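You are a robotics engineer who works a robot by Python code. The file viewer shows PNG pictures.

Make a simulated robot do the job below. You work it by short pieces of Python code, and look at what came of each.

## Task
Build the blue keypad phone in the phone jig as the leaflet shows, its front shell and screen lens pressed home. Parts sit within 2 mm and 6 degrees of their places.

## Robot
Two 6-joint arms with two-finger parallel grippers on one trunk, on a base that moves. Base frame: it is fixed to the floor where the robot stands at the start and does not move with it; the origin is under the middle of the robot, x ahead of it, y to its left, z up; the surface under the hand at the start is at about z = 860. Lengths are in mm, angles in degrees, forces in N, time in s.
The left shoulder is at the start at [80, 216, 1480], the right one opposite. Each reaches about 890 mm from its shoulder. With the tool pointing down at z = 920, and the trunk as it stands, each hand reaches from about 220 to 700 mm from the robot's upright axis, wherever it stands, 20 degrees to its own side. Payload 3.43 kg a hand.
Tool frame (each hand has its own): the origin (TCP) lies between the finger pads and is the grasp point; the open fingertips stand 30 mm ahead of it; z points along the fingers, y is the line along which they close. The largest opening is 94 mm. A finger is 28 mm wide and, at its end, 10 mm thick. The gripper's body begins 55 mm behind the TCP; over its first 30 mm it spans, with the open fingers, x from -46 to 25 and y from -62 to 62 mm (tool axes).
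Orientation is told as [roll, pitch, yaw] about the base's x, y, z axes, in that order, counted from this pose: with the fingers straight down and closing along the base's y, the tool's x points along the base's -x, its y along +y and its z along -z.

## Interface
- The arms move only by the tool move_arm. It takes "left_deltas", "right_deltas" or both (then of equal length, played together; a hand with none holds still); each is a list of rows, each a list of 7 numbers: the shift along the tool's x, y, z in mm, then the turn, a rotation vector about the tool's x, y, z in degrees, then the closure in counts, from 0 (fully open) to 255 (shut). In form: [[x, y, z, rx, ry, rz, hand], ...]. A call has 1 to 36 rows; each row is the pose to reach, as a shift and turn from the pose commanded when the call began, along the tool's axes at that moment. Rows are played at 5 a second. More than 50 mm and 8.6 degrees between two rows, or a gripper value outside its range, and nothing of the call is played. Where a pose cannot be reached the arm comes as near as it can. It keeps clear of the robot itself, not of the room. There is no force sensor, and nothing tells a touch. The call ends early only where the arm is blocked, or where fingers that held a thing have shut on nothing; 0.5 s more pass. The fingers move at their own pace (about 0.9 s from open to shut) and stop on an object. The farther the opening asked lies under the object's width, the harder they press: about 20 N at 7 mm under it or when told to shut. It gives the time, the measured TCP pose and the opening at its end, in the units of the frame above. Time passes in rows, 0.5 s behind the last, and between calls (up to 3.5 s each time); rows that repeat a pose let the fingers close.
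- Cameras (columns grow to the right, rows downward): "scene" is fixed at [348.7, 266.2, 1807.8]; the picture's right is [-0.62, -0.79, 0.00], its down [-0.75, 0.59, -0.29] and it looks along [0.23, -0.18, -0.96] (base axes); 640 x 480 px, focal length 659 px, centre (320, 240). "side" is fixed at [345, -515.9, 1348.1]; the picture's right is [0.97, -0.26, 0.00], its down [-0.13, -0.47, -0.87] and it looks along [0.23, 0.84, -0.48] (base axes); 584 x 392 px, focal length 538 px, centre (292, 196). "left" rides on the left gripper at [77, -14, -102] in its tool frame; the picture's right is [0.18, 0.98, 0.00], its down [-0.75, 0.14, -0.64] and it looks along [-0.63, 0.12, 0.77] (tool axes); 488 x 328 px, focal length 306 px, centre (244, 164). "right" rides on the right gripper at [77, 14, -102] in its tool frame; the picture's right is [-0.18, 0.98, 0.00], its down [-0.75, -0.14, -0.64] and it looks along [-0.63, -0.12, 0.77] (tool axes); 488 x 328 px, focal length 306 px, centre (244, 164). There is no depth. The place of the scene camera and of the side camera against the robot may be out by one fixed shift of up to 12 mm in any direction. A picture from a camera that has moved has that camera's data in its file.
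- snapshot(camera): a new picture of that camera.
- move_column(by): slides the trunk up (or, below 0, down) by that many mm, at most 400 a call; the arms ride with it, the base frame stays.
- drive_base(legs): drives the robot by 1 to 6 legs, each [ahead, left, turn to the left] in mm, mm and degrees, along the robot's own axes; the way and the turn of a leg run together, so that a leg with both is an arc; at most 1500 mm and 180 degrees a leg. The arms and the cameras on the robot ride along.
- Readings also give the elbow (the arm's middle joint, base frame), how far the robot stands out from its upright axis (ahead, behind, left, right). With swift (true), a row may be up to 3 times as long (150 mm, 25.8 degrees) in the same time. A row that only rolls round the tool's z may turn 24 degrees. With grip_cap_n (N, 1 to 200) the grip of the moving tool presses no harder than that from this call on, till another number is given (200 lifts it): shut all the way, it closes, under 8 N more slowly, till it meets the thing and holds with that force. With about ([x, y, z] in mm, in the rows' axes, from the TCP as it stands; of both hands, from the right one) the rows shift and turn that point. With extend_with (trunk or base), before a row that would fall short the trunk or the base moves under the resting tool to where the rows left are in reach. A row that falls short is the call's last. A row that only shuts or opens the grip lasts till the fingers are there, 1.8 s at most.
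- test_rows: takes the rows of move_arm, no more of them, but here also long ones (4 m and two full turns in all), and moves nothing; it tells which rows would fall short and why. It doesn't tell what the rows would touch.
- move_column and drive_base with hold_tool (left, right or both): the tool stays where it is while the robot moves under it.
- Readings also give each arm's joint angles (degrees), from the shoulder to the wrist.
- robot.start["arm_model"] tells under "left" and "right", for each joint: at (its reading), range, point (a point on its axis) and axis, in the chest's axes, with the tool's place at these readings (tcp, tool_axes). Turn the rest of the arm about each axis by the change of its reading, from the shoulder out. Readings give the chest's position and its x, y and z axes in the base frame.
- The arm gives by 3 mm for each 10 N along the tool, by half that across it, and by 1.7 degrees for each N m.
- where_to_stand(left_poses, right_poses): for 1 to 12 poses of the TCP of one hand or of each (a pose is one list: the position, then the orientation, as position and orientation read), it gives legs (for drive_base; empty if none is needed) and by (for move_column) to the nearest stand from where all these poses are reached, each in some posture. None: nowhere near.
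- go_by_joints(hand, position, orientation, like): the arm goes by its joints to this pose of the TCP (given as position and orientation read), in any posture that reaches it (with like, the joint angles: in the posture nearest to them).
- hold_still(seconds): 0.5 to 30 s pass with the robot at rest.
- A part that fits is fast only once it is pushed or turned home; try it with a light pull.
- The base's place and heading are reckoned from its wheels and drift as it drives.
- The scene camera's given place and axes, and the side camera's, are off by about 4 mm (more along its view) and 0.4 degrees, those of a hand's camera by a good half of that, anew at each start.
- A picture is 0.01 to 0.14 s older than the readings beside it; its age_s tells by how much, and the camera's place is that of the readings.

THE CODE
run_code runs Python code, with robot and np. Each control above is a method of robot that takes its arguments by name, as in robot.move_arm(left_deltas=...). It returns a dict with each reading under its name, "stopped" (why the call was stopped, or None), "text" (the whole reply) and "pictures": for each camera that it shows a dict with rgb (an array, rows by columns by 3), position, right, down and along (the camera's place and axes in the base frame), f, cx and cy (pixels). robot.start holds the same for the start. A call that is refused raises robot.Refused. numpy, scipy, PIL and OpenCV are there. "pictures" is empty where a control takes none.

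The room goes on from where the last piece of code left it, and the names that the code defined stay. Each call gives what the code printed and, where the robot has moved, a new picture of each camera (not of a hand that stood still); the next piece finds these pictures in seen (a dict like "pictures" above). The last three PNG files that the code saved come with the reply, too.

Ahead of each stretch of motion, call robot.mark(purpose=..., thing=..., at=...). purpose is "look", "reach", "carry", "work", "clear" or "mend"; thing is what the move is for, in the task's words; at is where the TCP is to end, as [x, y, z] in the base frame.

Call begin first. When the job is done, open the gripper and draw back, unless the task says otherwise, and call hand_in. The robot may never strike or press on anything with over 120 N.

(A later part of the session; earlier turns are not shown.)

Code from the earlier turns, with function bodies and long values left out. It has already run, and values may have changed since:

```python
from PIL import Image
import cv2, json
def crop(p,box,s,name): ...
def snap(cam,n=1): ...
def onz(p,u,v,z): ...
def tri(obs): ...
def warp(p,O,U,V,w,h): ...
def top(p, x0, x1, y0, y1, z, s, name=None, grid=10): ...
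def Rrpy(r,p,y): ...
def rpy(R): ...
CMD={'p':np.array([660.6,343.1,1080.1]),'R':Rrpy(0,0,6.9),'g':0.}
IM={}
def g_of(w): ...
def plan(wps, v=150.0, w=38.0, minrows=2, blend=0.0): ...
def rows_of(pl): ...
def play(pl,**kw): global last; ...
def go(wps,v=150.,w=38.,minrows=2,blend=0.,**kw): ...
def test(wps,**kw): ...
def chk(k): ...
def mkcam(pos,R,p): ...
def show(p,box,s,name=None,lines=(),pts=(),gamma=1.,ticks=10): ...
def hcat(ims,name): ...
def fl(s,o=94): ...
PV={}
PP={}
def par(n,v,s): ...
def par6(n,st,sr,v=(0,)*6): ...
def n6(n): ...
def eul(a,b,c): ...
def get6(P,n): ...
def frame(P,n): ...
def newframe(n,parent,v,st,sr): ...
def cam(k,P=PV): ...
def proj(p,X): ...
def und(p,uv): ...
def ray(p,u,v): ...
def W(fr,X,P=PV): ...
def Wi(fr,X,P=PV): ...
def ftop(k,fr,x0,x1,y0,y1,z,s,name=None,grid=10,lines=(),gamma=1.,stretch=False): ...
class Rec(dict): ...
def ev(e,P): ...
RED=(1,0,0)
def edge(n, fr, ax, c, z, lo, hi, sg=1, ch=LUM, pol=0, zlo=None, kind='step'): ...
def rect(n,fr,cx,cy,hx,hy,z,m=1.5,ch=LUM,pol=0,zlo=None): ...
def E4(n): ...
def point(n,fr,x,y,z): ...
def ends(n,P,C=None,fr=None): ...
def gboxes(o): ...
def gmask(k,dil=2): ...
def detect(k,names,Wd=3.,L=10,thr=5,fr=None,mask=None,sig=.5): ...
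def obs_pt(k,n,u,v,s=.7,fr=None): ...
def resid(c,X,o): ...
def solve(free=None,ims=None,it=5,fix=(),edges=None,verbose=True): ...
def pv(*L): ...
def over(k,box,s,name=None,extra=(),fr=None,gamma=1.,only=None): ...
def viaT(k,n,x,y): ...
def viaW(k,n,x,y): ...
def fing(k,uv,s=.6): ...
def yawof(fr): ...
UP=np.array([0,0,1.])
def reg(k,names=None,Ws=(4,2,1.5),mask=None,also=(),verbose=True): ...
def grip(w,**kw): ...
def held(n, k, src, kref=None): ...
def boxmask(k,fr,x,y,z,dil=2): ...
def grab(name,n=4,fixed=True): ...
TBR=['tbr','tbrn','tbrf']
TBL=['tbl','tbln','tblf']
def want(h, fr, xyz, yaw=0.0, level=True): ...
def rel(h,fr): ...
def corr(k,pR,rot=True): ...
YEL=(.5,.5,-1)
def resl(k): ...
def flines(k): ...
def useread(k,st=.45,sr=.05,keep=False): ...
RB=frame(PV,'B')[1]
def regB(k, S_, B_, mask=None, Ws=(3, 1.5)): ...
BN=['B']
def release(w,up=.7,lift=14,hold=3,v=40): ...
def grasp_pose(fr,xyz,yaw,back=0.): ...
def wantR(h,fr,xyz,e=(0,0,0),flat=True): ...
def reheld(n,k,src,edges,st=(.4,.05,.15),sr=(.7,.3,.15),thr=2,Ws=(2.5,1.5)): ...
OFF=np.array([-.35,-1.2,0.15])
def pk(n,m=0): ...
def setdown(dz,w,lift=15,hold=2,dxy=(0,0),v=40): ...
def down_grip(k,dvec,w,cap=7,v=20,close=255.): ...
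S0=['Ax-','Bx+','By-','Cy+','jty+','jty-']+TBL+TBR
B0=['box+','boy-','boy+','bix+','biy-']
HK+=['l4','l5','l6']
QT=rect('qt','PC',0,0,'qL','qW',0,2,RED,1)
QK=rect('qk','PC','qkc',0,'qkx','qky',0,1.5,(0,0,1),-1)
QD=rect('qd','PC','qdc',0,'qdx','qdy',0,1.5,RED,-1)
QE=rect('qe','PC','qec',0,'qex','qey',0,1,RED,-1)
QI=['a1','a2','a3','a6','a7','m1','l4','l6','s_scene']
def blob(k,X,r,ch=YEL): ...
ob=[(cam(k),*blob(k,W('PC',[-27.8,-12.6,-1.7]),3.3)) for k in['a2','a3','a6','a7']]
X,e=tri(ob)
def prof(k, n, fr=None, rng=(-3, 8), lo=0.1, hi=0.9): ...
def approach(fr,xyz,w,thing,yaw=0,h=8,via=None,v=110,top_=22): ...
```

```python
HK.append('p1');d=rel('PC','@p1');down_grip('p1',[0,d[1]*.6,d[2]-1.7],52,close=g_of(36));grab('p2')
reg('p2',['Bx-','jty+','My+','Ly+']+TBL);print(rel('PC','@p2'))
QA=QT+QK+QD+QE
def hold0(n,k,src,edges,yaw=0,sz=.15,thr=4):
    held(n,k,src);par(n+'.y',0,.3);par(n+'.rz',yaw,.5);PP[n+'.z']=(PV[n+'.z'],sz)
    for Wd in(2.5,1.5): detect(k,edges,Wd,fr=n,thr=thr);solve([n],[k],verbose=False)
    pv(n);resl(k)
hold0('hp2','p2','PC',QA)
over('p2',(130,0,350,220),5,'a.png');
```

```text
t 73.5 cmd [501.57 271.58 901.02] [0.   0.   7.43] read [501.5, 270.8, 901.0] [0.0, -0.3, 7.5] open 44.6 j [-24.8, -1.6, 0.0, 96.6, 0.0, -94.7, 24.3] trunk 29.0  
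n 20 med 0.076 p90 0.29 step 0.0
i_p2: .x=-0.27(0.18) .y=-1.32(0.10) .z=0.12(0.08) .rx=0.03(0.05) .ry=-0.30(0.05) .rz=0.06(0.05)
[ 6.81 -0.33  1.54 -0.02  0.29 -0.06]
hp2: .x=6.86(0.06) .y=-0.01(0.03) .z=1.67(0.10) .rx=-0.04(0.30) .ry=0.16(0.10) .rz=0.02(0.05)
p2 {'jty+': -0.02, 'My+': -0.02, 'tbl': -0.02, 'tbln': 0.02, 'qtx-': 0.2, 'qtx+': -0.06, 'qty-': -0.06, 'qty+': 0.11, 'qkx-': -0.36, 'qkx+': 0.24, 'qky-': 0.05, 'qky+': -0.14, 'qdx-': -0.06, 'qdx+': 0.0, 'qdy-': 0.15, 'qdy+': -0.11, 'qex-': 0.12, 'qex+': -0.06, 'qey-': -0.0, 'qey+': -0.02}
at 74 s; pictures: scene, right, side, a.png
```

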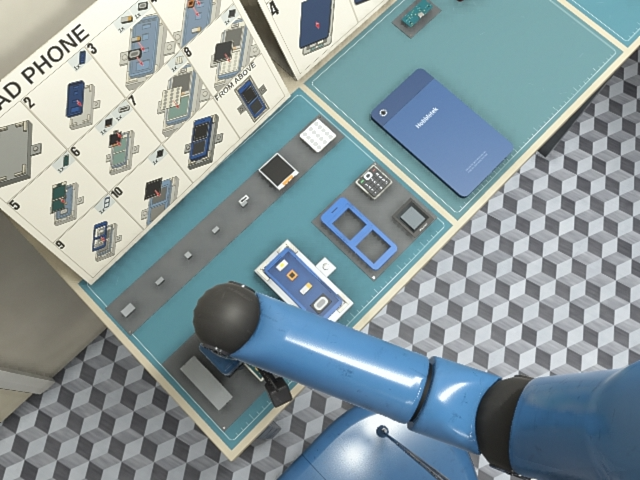

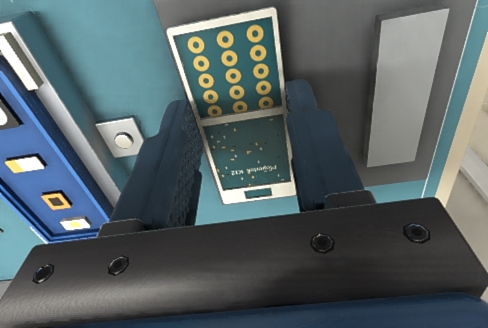

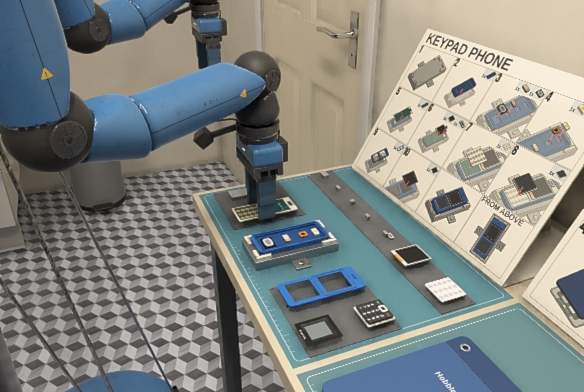

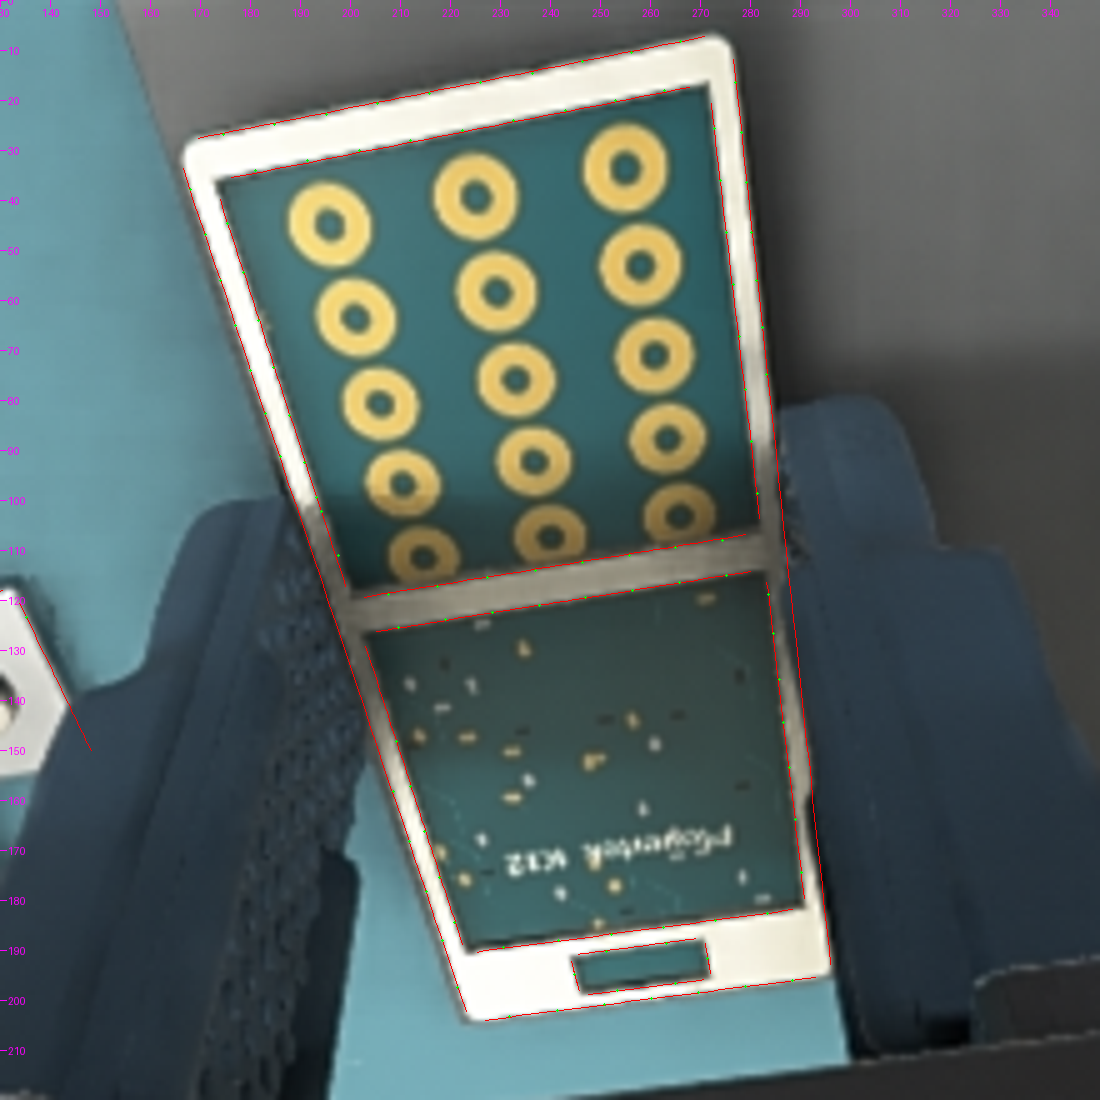

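```python
HK.append('p2')
OFFJ=np.array([-.2,-1.5,0.05])
def carry(h,xyz,thing,up=34,e=(0,0,0),top_=14,fr=None,v=100):
    p_,R_=wantR(h,fr or BN[0],xyz,e)
    robot.mark(purpose='carry',thing=thing,at=(p_-3*UP).tolist())
    go([(CMD['p']+up*UP,None,None),(p_-OFFJ+top_*UP,R_,None),(p_-OFFJ,R_,None)],v=v,blend=8)
carry('hp2',[0,0,5.3],'circuit board');grab('p3')
S1=['Bx+','By-','Cy+','Cx-','jty+','jty-','konr']+TBL+TBR
B1=['box+','boy-','boy+','btx-','bix-']
reheld('hp3','p3','hp2',QA,st=(.3,.1,.15),sr=(.5,.5,.2),thr=4)
regB('p3',S1,B1,mask=boxmask('p3','hp3',(-53,53),(-22.5,22.5),(-3,0),0));resl('p3');print(rel('hp3',BN[0]))
over('p3',(120,0,360,230),5,'a.png');
```

```text
t 76.0 cmd [516.82 159.99 918.6 ] [ 0.06 -0.02  7.23] read [515.9, 157.7, 918.6] [0.0, -0.2, 7.6] open 44.4 j [-5.9, -6.3, 0.0, 104.5, 0.0, -98.1, 5.3] trunk 29.0  
hp3: .x=6.79(0.06) .y=-0.01(0.03) .z=1.76(0.10) .rx=-0.00(0.27) .ry=0.22(0.10) .rz=0.02(0.05)
part in shell [-0.38 -0.08  5.5  -0.07  0.03  0.37]
n 153 med 0.126 p90 0.27 step 0.0
i_p3: .x=-1.05(0.09) .y=-1.71(0.06) .z=-0.30(0.08) .rx=-0.05(0.04) .ry=-0.20(0.05) .rz=0.30(0.03)
shell [ 0.09  0.04 -0.05] tip in shell [-7.64 -0.01  3.29 -0.07 -0.19  0.26]
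p3 {'qtx-': 0.09, 'qtx+': -0.31, 'qty-': -0.2, 'qty+': 0.16, 'qkx-': -0.22, 'qkx+': 0.27, 'qky-': 0.13, 'qky+': -0.13, 'qdx-': -0.01, 'qdx+': 0.07, 'qdy-': 0.17, 'qdy+': -0.11, 'qex-': 0.13, 'qex+': 0.03, 'qey-': -0.0, 'qey+': -0.06, 'Bx+': 0.02, 'By-': -0.05, 'Cy+': -0.06, 'Cx-': 0.17, 'jty+': -0.22, 'jty-': -0.01, 'konr': 0.33, 'tbl': -0.03, 'tbln': -0.31, 'tbr': 0.12, 'tbrn': -0.12, 'boy+': 0.02, 'btx-': 0.0}
[-0.86  0.    5.08 -0.08  0.03  0.28]
at 76 s; pictures: scene, right, side, a.png
```

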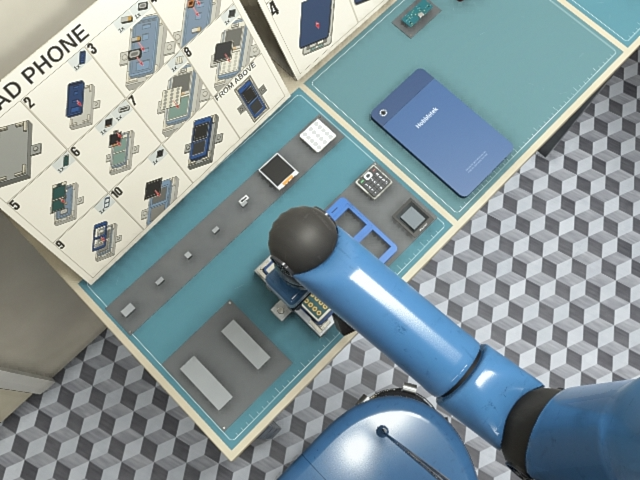

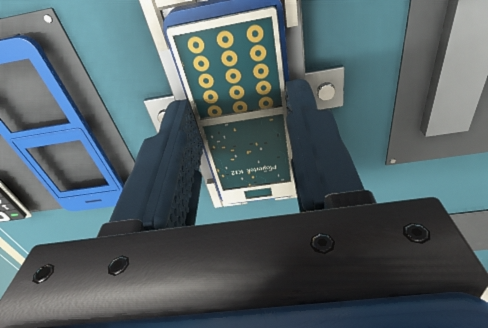

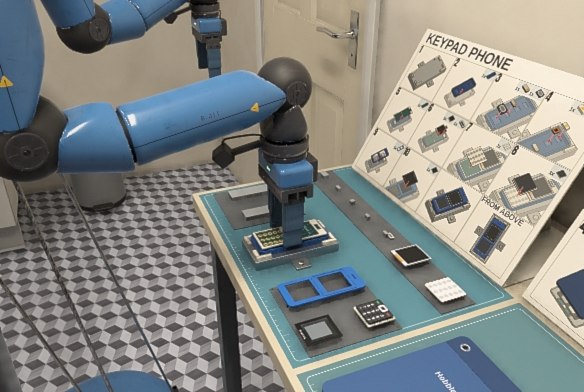

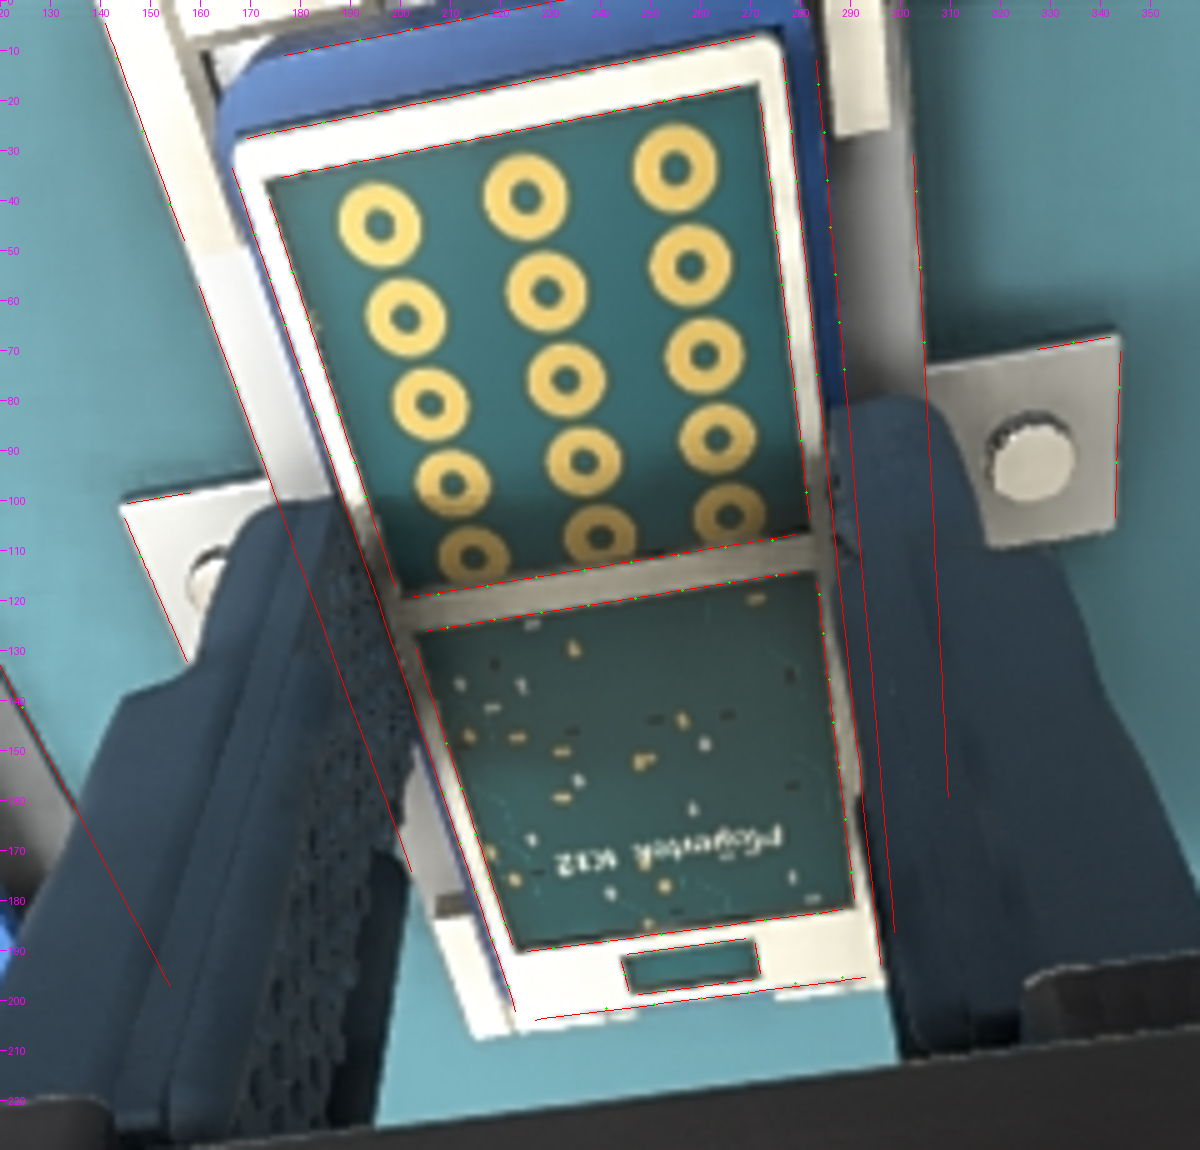

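```python
def nudge(dx,dy,dz,dyaw=0,v=6,first=.5):
    R=eul(0,0,dyaw)@CMD['R']
    go([(CMD['p']+RB@[dx,dy,dz*first],R,None),(CMD['p']+RB@[dx,dy,dz],R,None)],v=v)
QA=[n for n in QA if n!='qtx+']
def lookP(k):
    grab(k);reheld('h'+k,k,'hp2',QA,st=(.3,.1,.15),sr=(.5,.5,.2),thr=4)
    regB(k,S1,B1,mask=boxmask(k,'h'+k,(-53,53),(-22.5,22.5),(-3,0),0));print('=>',rel('h'+k,BN[0]))
nudge(.6,0,-2.0,-.28);lookP('p4')
```

```text
t 76.9 cmd [517.42 160.07 916.6 ] [ 0.06 -0.02  6.95] read [517.1, 159.2, 916.8] [0.0, -0.2, 7.0] open 44.4 j [-5.9, -6.0, 0.0, 103.9, 0.0, -97.7, 5.9] trunk 29.0  
hp4: .x=6.82(0.06) .y=-0.02(0.03) .z=1.75(0.10) .rx=0.00(0.29) .ry=0.15(0.11) .rz=0.04(0.05)
part in shell [ 0.56  0.49  3.51 -0.06 -0.04 -0.23]
n 164 med 0.113 p90 0.26 step 0.0
i_p4: .x=0.05(0.09) .y=-1.55(0.06) .z=-0.00(0.08) .rx=-0.06(0.04) .ry=-0.20(0.05) .rz=0.03(0.03)
shell [ 0.15  0.09 -0.06] tip in shell [-5.99 -0.05  1.58 -0.08 -0.19 -0.29]
=> [ 0.83 -0.1   3.35 -0.08 -0.04 -0.25]
at 77 s; pictures: scene, side
```

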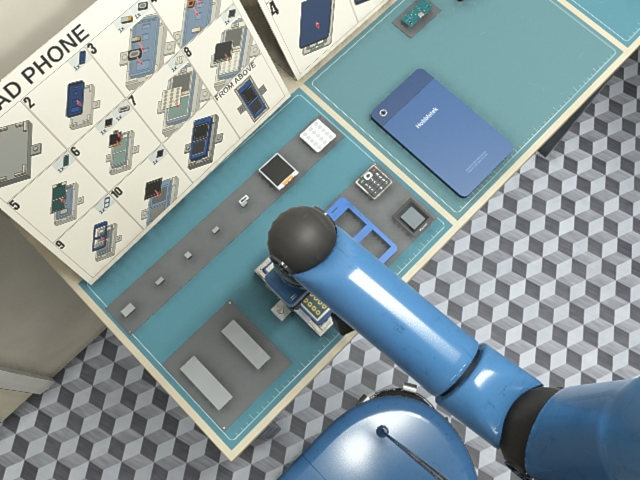

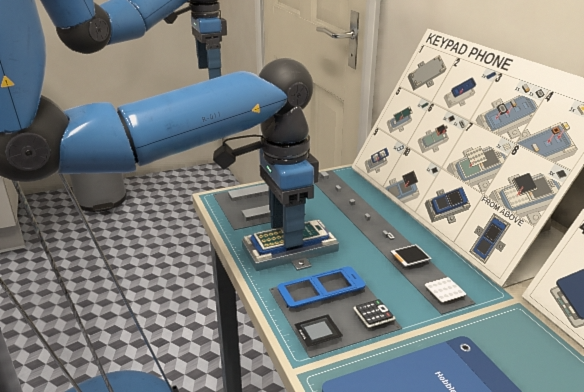

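```python
nudge(-.5,.05,-1.25,.12,first=.3);lookP('p5')
over('p5',(120,0,360,230),4,'a.png');
```

```text
t 78.0 cmd [516.92 160.06 915.35] [ 0.06 -0.02  7.07] read [516.4, 158.1, 915.1] [0.0, -0.2, 7.1] open 44.4 j [-6.0, -6.2, 0.0, 103.9, 0.0, -97.6, 5.9] trunk 29.0  
hp5: .x=6.82(0.06) .y=-0.02(0.03) .z=1.73(0.10) .rx=0.02(0.28) .ry=0.27(0.11) .rz=0.05(0.05)
part in shell [-0.13  0.09  2.18 -0.04  0.08 -0.12]
n 164 med 0.137 p90 0.27 step 0.0
i_p5: .x=-0.61(0.08) .y=-1.47(0.06) .z=0.42(0.07) .rx=-0.04(0.04) .ry=-0.19(0.04) .rz=-0.04(0.03)
shell [-0.07  0.06 -0.06] tip in shell [-6.92  0.21  0.75 -0.07 -0.19 -0.24]
=> [-0.1   0.17  2.51 -0.05  0.08 -0.19]
at 78 s; pictures: scene, side, a.png
```

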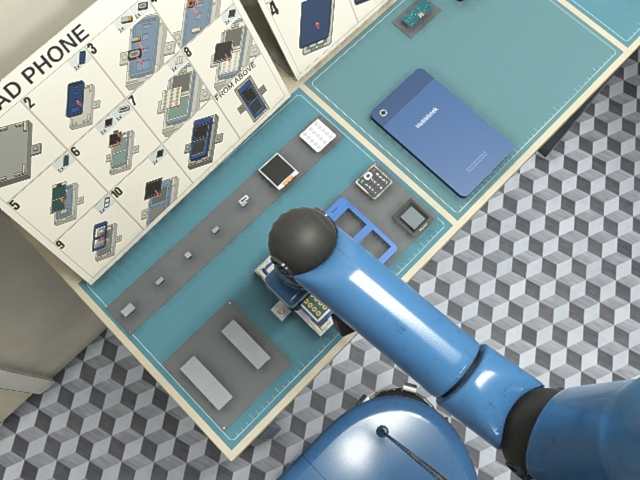

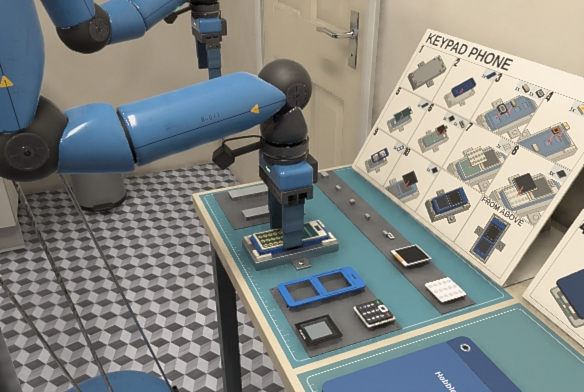

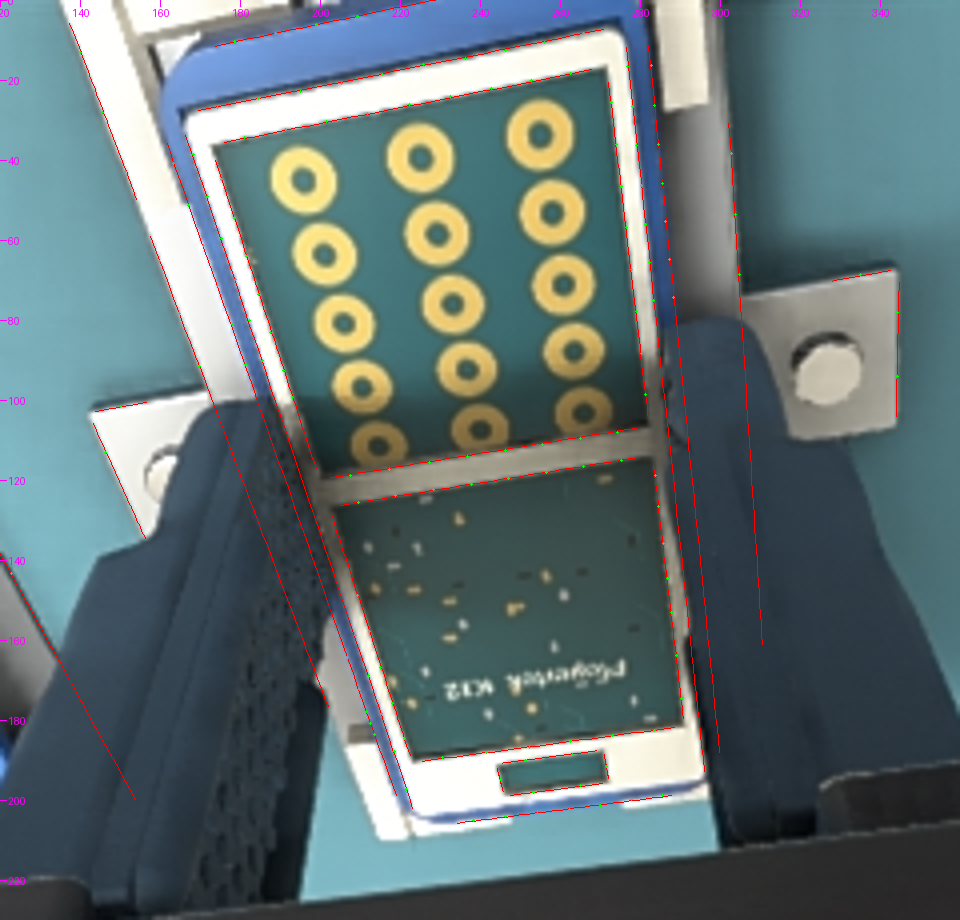

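```python
nudge(0,0,-.7,0.05);lookP('p6')
```

```text
t 78.8 cmd [516.92 160.06 914.65] [ 0.06 -0.02  7.12] read [518.0, 158.9, 915.5] [0.0, -0.2, 7.1] open 44.4 j [-6.0, -6.1, 0.0, 103.8, 0.0, -97.5, 5.9] trunk 29.0  
hp6: .x=6.89(0.06) .y=-0.02(0.03) .z=1.67(0.10) .rx=-0.00(0.29) .ry=0.46(0.11) .rz=0.07(0.05)
part in shell [ 0.83  0.35  1.59 -0.06  0.28 -0.09]
n 162 med 0.132 p90 0.37 step 0.0
i_p6: .x=-0.45(0.08) .y=-1.53(0.06) .z=0.39(0.07) .rx=-0.05(0.04) .ry=-0.21(0.04) .rz=-0.08(0.03)
shell [-0.03  0.1  -0.01] tip in shell [-6.8   0.08  0.03 -0.08 -0.2  -0.28]
=> [ 0.08  0.03  1.72 -0.08  0.26 -0.21]
at 79 s; pictures: scene, side
```

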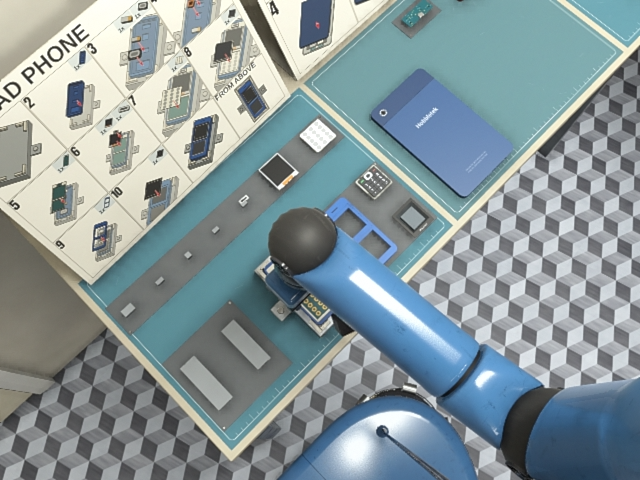

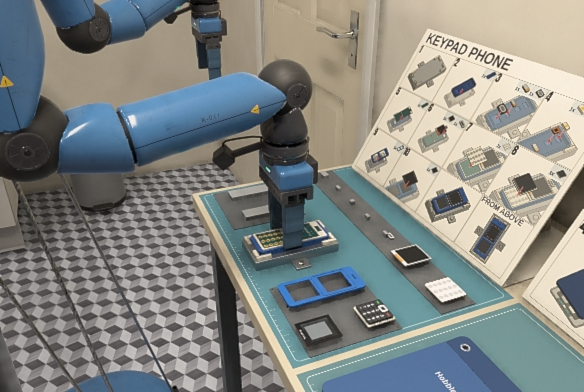

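```python
robot.mark(purpose='clear',thing='circuit board',at=(CMD['p']+15*UP).tolist())
release(52,up=.2,lift=15,hold=2);grab('p7');HK+=['p3','p4','p5','p6','p7']
regB('p7',S1,['box+','boy-','boy+','btx-'])
newframe('Q',BN[0],[0,0,1.2,0,0,0],[.5,.5,1],[1.5,1,.5])
for Wd in(2.5,1.3): detect('p7',QA+['qtx+'],Wd,fr='Q');solve(['Q'],['p7'])
pv('Q');resl('p7')
hcat([over('p7',(130,0,330,210),4.5),show(cam('p7_side'),(240,205,345,275),7)],'a.png')
Image.fromarray(np.vstack([ftop(k,'T',122,182,-215,-5,12,6,grid=10) for k in ['s_scene','d0_side','s_right']])).save('b.png')
hcat([show(cam('c5'),(400,60,488,210),6),show(cam('m6'),(430,140,488,215),8),show(cam('l2'),(0,190,130,270),5)],'c.png')
```

```text
t 80.5 cmd [516.92 160.06 929.85] [ 0.06 -0.02  7.12] read [516.5, 158.9, 930.5] [0.0, -0.3, 7.1] open 52.5 j [-6.0, -6.0, 0.0, 106.3, 0.0, -100.1, 5.9] trunk 29.0  
n 83 med 0.13 p90 0.36 step 0.001
i_p7: .x=-0.20(0.10) .y=-1.23(0.07) .z=0.07(0.09) .rx=-0.07(0.04) .ry=-0.30(0.05) .rz=-0.09(0.03)
shell [-0.1   0.23  0.01] tip in shell [-6.39  0.23 14.91 -0.1  -0.29 -0.3 ]
n 192 med 0.132 p90 0.36 step 0.001
n 192 med 0.135 p90 0.35 step 0.0
Q: .x=0.11(0.08) .y=-0.00(0.04) .z=1.24(0.17) .rx=-0.14(0.36) .ry=-0.11(0.14) .rz=-0.18(0.06)
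p7 {'Bx+': 0.03, 'By-': -0.16, 'Cy+': -0.07, 'Cx-': 0.08, 'jty+': 0.16, 'jty-': -0.14, 'konr': 0.45, 'tbl': -0.18, 'tbln': -0.24, 'tbr': 0.1, 'tbrn': -0.2, 'box+': -0.03, 'boy-': -0.16, 'boy+': 0.1, 'qtx-': 0.34, 'qty-': -0.2, 'qty+': 0.17, 'qkx-': -0.38, 'qkx+': 0.13, 'qky-': 0.1, 'qky+': -0.1, 'qdx-': -0.11, 'qdx+': -0.02, 'qdy-': 0.14, 'qdy+': -0.09, 'qex-': 0.05, 'qex+': -0.05, 'qey-': -0.0, 'qey+': -0.05, 'qtx+': 0.01}
at 81 s; pictures: scene, right, side, a.png, b.png, c.png
```

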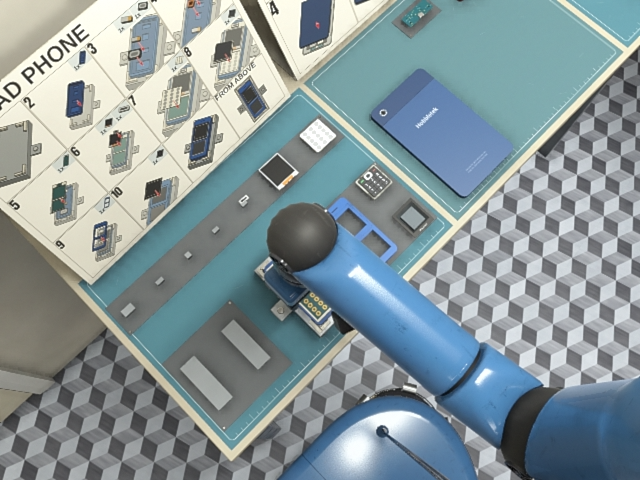

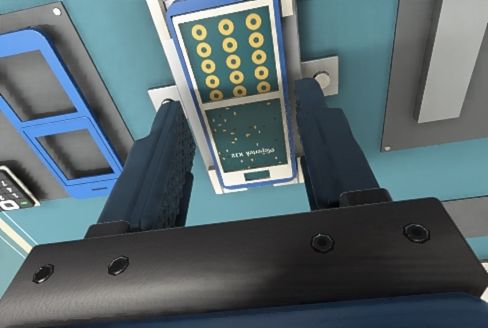

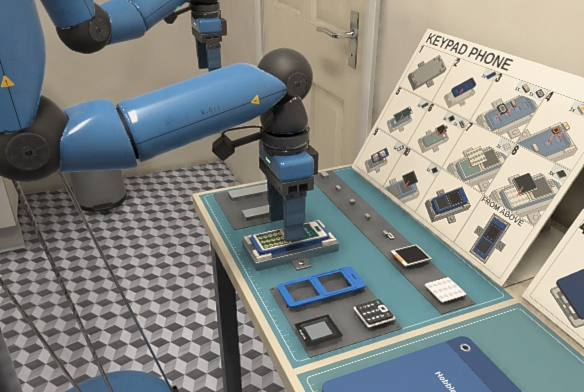

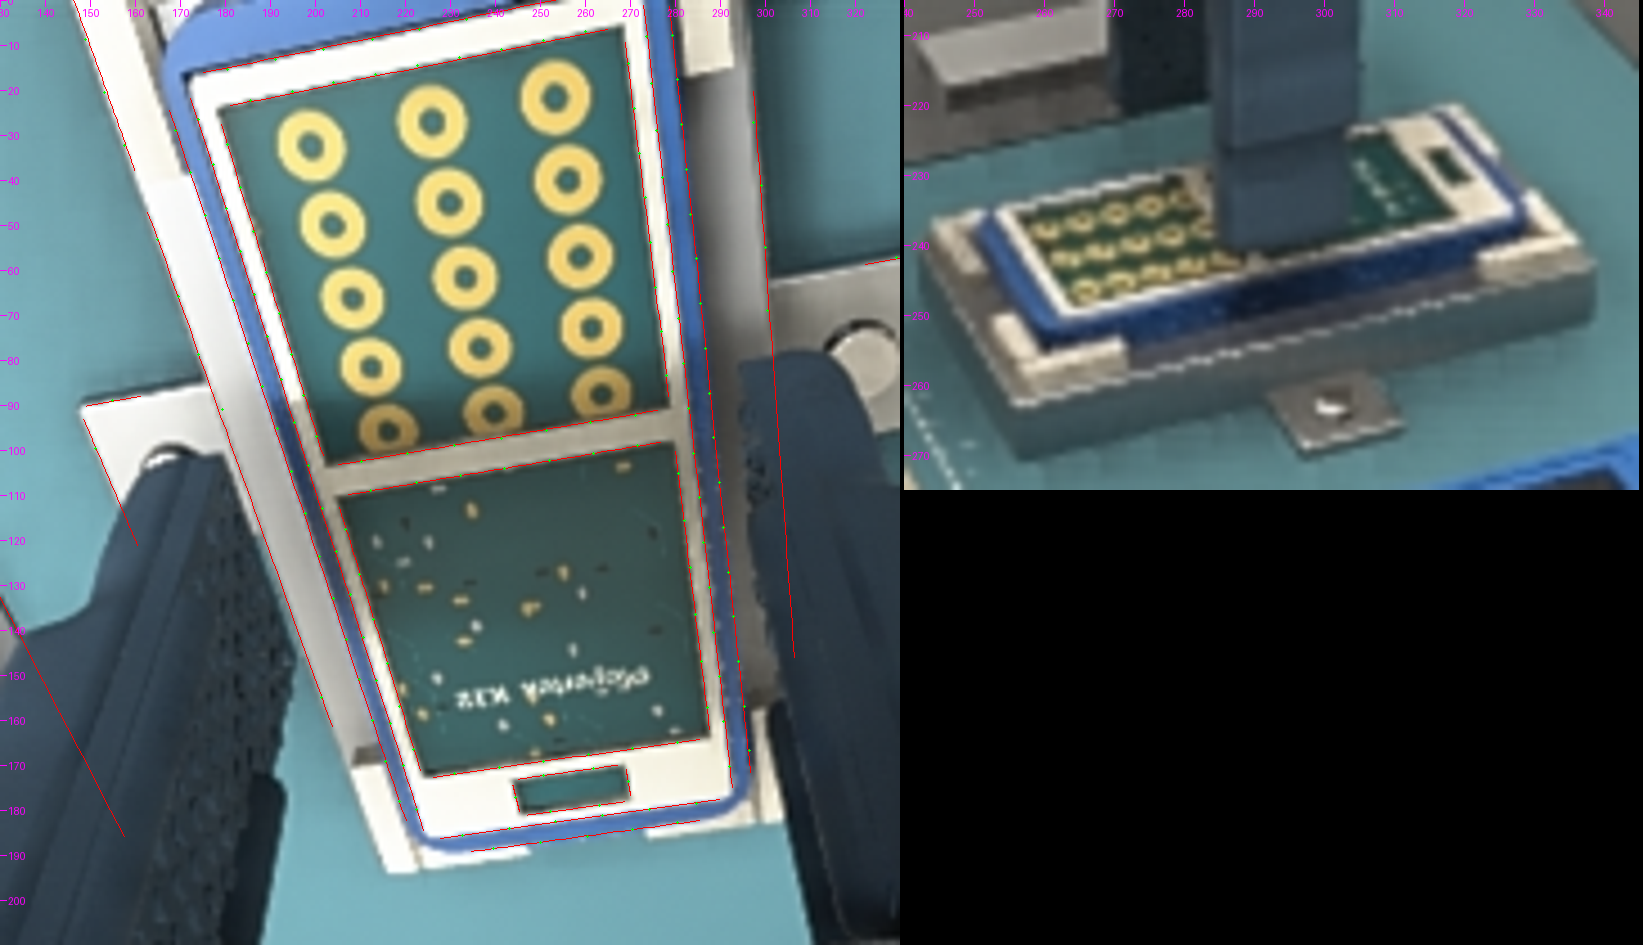

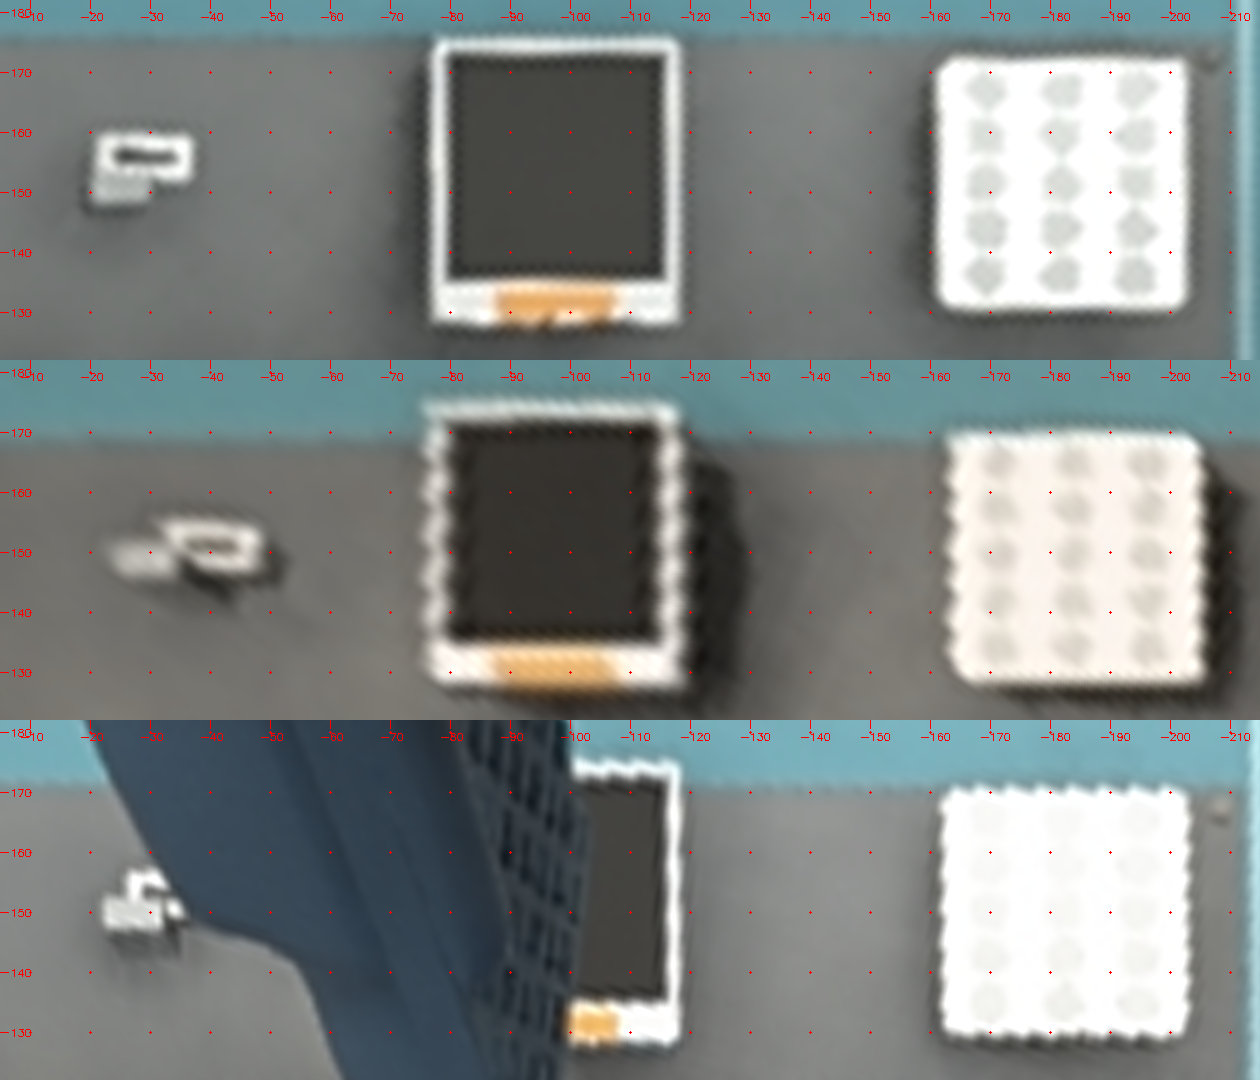

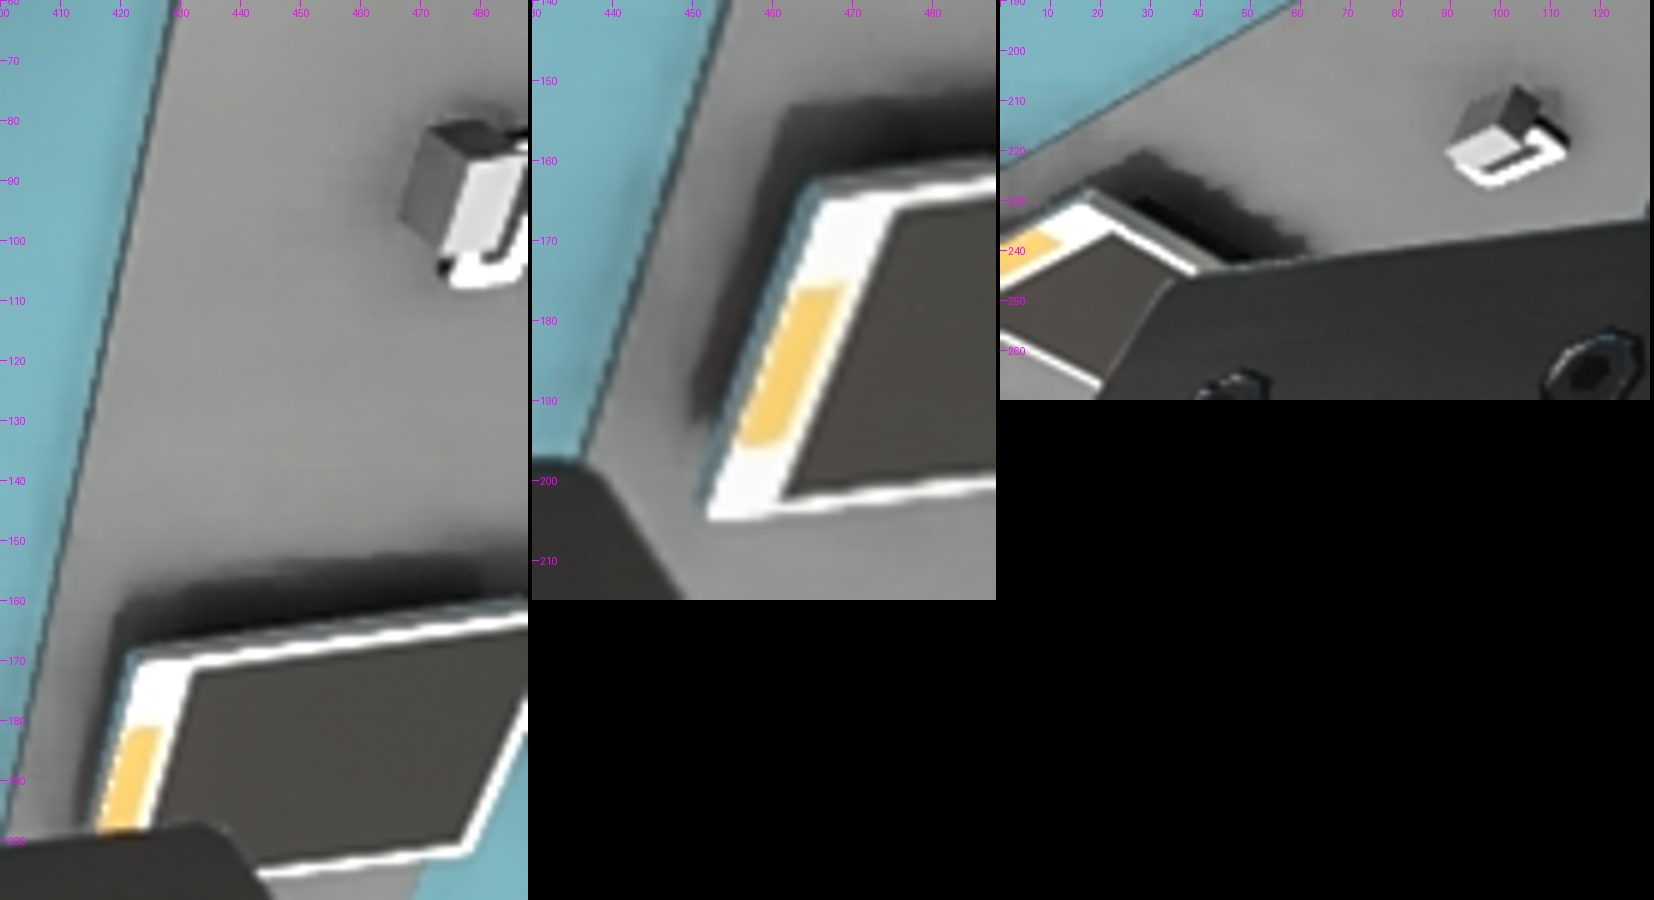

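```python
newframe('DI','T',[151.7,-97.6,12,0,0,0],[2,2,2],[.1,.1,1])
for n,v in dict(dL=22.8,dW=20,dsc=2.3,dsx=18.7,dsy=18).items(): par(n,v,1)
DT=rect('dt','DI',0,0,'dL','dW',0,1.5,RED,1);DS=rect('ds','DI','dsc',0,'dsx','dsy',0,1.5,RED,-1)
DIm=['s_scene','d0_side','s_right','c5','m6','a1','l1','d0']
for Wd in(2.5,1.2):
    for k in DIm: detect(k,DT+DS,Wd,thr=10)
    solve(['DI','dL','dW','ds*'],DIm)
pv('DI','dL','dW','ds*')
approach('DI',[0,0,-1.6],52,'display',top_=18);grab('d1')
SD_=['Ax-','Cx+','Ly-','Ly-2','My-']
reg('d1',SD_+DT+DS,also=['DI'],verbose=False);HK.append('d1');solve(['DI','dL','dW','ds*','i_d1'],DIm+['d1']);resl('d1');pv('DI','dL','dW','i_d1');print(rel('DI','@d1'))
over('d1',(0,0,488,250),3,'a.png');prof('d1','dtx-',rng=(-1,5));prof('c5','dty+',rng=(-1,5))
```

```text
n 1028 med 0.084 p90 0.29 step 0.004
n 1030 med 0.085 p90 0.29 step 0.003
DI: .x=151.70(0.10) .y=-97.70(0.08) .z=12.30(0.10) .rx=0.07(0.09) .ry=0.02(0.10) .rz=-0.13(0.22)
dL: dL=23.33(0.08)
dW: dW=20.70(0.09)
ds*: dsc=2.22(0.11) dsx=19.04(0.08) dsy=18.24(0.09)
t 83.4 cmd [690.18  80.48 908.75] [0.   0.   7.14] read [689.6, 79.4, 909.6] [0.0, -0.2, 7.1] open 52.5 j [7.9, 21.3, 0.0, 68.1, 0.0, -89.2, -8.0] trunk 29.0  
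n 1112 med 0.089 p90 0.35 step 0.002
d1 {'Ax-': -0.01, 'Ly-': -0.09, 'Ly-2': -0.25, 'My-': -0.04, 'dtx-': 0.06, 'dtx+': -0.09, 'dty-': -0.24, 'dty+': 0.26, 'dsx-': -0.12, 'dsx+': 0.19, 'dsy-': 0.22, 'dsy+': -0.14}
DI: .x=151.75(0.08) .y=-97.78(0.08) .z=12.27(0.08) .rx=0.06(0.09) .ry=-0.01(0.09) .rz=0.01(0.13)
dL: dL=23.24(0.05)
dW: dW=20.46(0.05)
i_d1: .x=-0.26(0.09) .y=-1.54(0.09) .z=0.56(0.14) .rx=0.01(0.04) .ry=-0.20(0.05) .rz=-0.11(0.04)
[-0.12  0.28 -6.84  0.12  0.14  0.25]
d1 dtx- -1:242,231,216 -0.5:210,205,197 0:159,159,155 0.5:117,120,120 1:93,99,101 1.5:80,88,90 2:73,80,82 2.5:70,76,77 3:69,73,74 3.5:69,72,73 4:72,74,73 4.5:75,76,75 5:78,78,77
c5 dty+ -1:246,246,245 -0.5:263,263,263 0:225,226,225 0.5:160,163,162 1:113,116,115 1.5:99,103,103 2:100,103,104 2.5:89,92,92 3:61,63,64 3.5:33,35,35 4:19,20,20 4.5:18,18,17 5:22,23,22
at 83 s; pictures: scene, right, side, a.png
```

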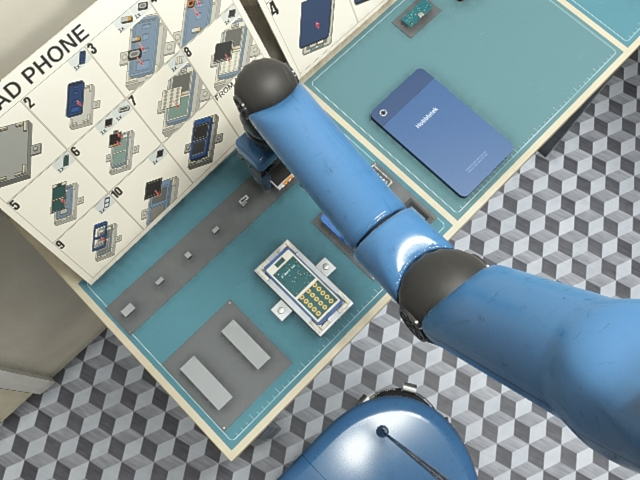

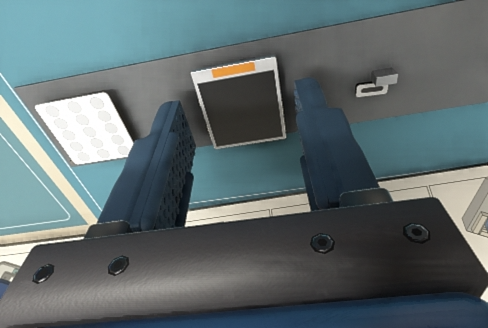

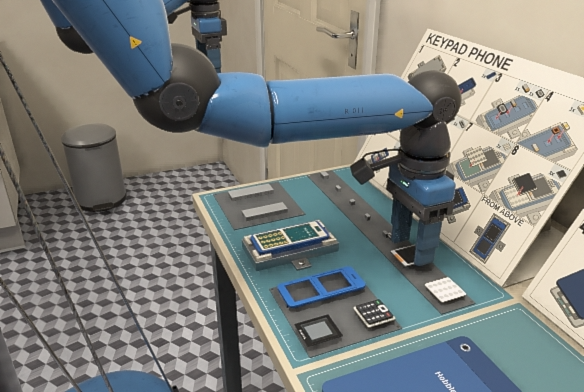

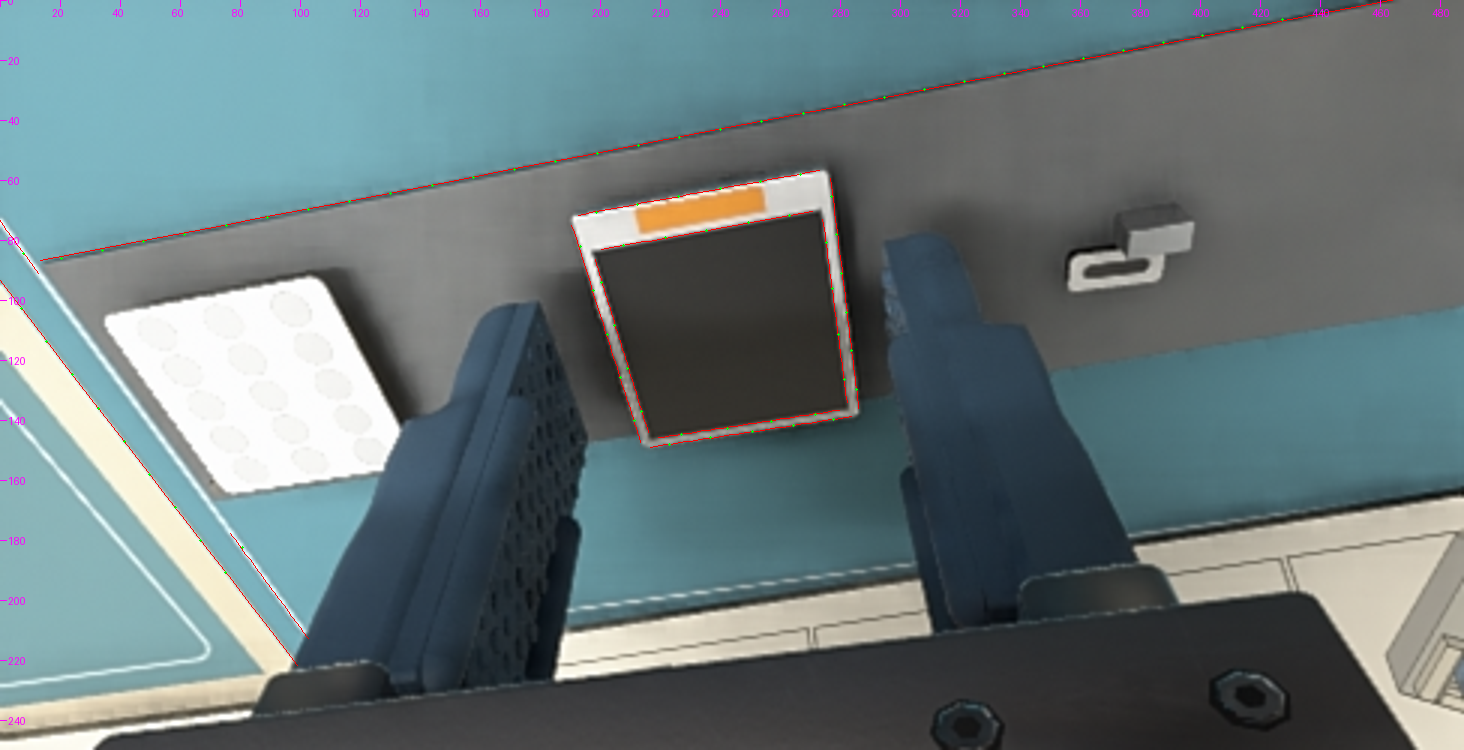

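```python
down_grip('d1',[0,.15,-8.15],47,close=g_of(32));grab('d2')
reg('d2',SD_+['dtx-','dtx+']);print(rel('DI','@d2'))
hold0('hd2','d2','DI',DT+DS,sz=.08);HK.append('d2')
```

```text
t 85.7 cmd [690.19  80.63 900.6 ] [0.   0.   7.14] read [690.7, 79.3, 900.9] [0.0, -0.2, 7.1] open 40.1 j [7.9, 21.5, 0.0, 66.2, 0.0, -87.6, -8.0] trunk 29.0  
n 57 med 0.194 p90 0.77 step 0.004
i_d2: .x=-0.32(0.12) .y=-1.97(0.21) .z=0.09(0.18) .rx=0.02(0.05) .ry=-0.21(0.05) .rz=-0.09(0.04)
[-0.02  0.54  1.78  0.12  0.15  0.23]
hd2: .x=0.06(0.06) .y=-0.01(0.06) .z=1.78(0.08) .rx=-0.02(0.42) .ry=-0.13(0.20) .rz=-0.09(0.18)
d2 {'Ax-': -0.4, 'Ly-2': -0.18, 'My-': 0.02, 'dtx-': 0.11, 'dtx+': -0.12, 'dty-': -0.09, 'dty+': 0.68, 'dsx-': -0.12, 'dsx+': 0.12, 'dsy-': 0.15, 'dsy+': -0.1}
at 86 s; pictures: scene, right, side
```

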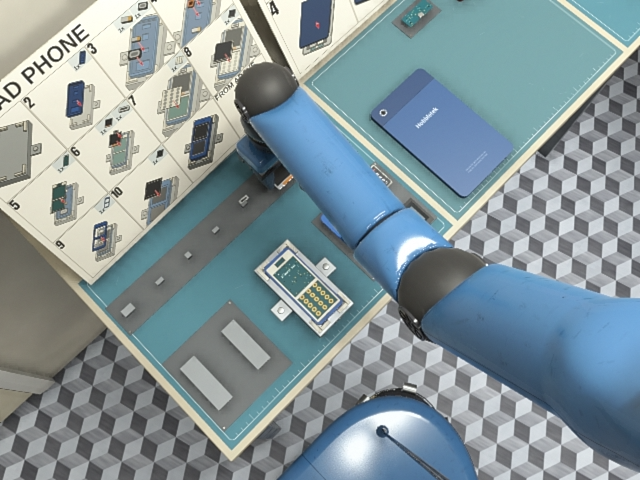

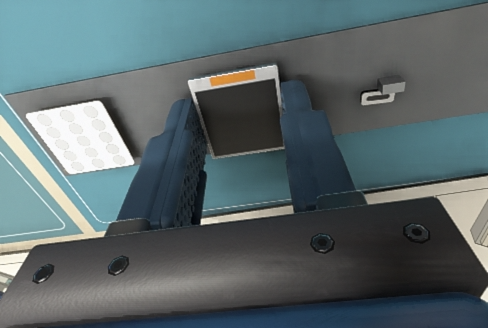

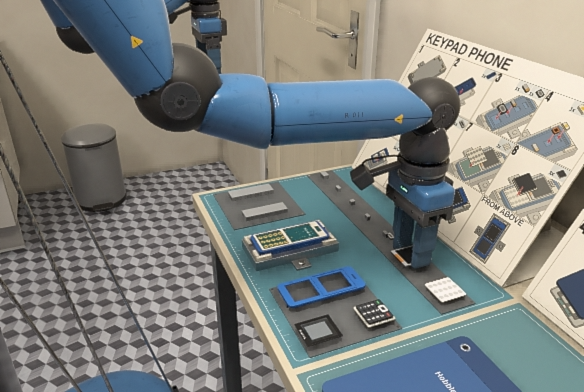

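```python
SHELL=BN[0]
q=rel('Q','J');q[3:5]=0;newframe('Q0','J',q,[.3,.3,.2],[.1,.1,.2]);BN[0]='Q0';print(q)
carry('hd2',[18.08,0,5.2],'display');grab('d3')
DE=DS+['dtx-','dty-']
S2=['Bx+','By-','Cy+','jty+','jty-']+TBL+TBR
Q2=['qkx+','qky-','qky+','qty-','qty+','qex+','qey-','qey+','qtx+']
def lookD(k):
    newframe('h'+k,'@'+k,[PV[a] for a in n6('hd2')],(.3,.1,.08),(.5,.5,.2))
    for Wd in(2,1.3): detect(k,DE,Wd,fr='h'+k);solve(['h'+k],[k],verbose=False)
    pv('h'+k);regB(k,S2,Q2,mask=boxmask(k,'h'+k,(-23,23),(-20.2,20.2),(-3,0),0));print('=>',rel('h'+k,BN[0]))
lookD('d3');resl('d3')
over('d3',(120,0,360,200),5,'a.png');
```

```text
[ 0.01  0.22 10.84  0.    0.   -0.18]
t 88.8 cmd [541.41 163.16 919.64] [ 0.05 -0.05  7.23] read [540.4, 161.2, 919.6] [0.0, -0.2, 7.1] open 40.1 j [-5.6, -2.4, 0.0, 100.7, 0.0, -98.2, 5.5] trunk 29.0  
hd3: .x=0.09(0.06) .y=-0.01(0.06) .z=1.79(0.08) .rx=-0.21(0.36) .ry=-0.27(0.23) .rz=-0.18(0.15)
n 127 med 0.151 p90 0.35 step 0.0
i_d3: .x=-1.36(0.09) .y=-1.59(0.06) .z=-0.16(0.08) .rx=-0.08(0.04) .ry=-0.15(0.05) .rz=-0.17(0.04)
shell [ 0.16  0.15 -0.15] tip in shell [16.79  0.08  3.22 -0.1  -0.14 -0.11]
=> [16.87  0.07  5.   -0.3  -0.41 -0.29]
d3 {'dsx-': -0.13, 'dsx+': 0.01, 'dsy-': 0.0, 'dsy+': -0.09, 'dtx-': 0.12, 'dty-': 0.65, 'Bx+': 0.09, 'By-': -0.3, 'Cy+': -0.07, 'jty+': 0.3, 'jty-': -0.14, 'tbl': 0.06, 'tbln': -0.11, 'tblf': -0.06, 'tbr': 0.18, 'tbrn': 0.17, 'tbrf': -0.18, 'qkx+': 0.07, 'qky-': 0.19, 'qky+': -0.18, 'qty-': -0.27, 'qty+': 0.33, 'qex+': 0.09, 'qey-': 0.05, 'qey+': -0.16, 'qtx+': -0.12}
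at 89 s; pictures: scene, right, side, a.png
```

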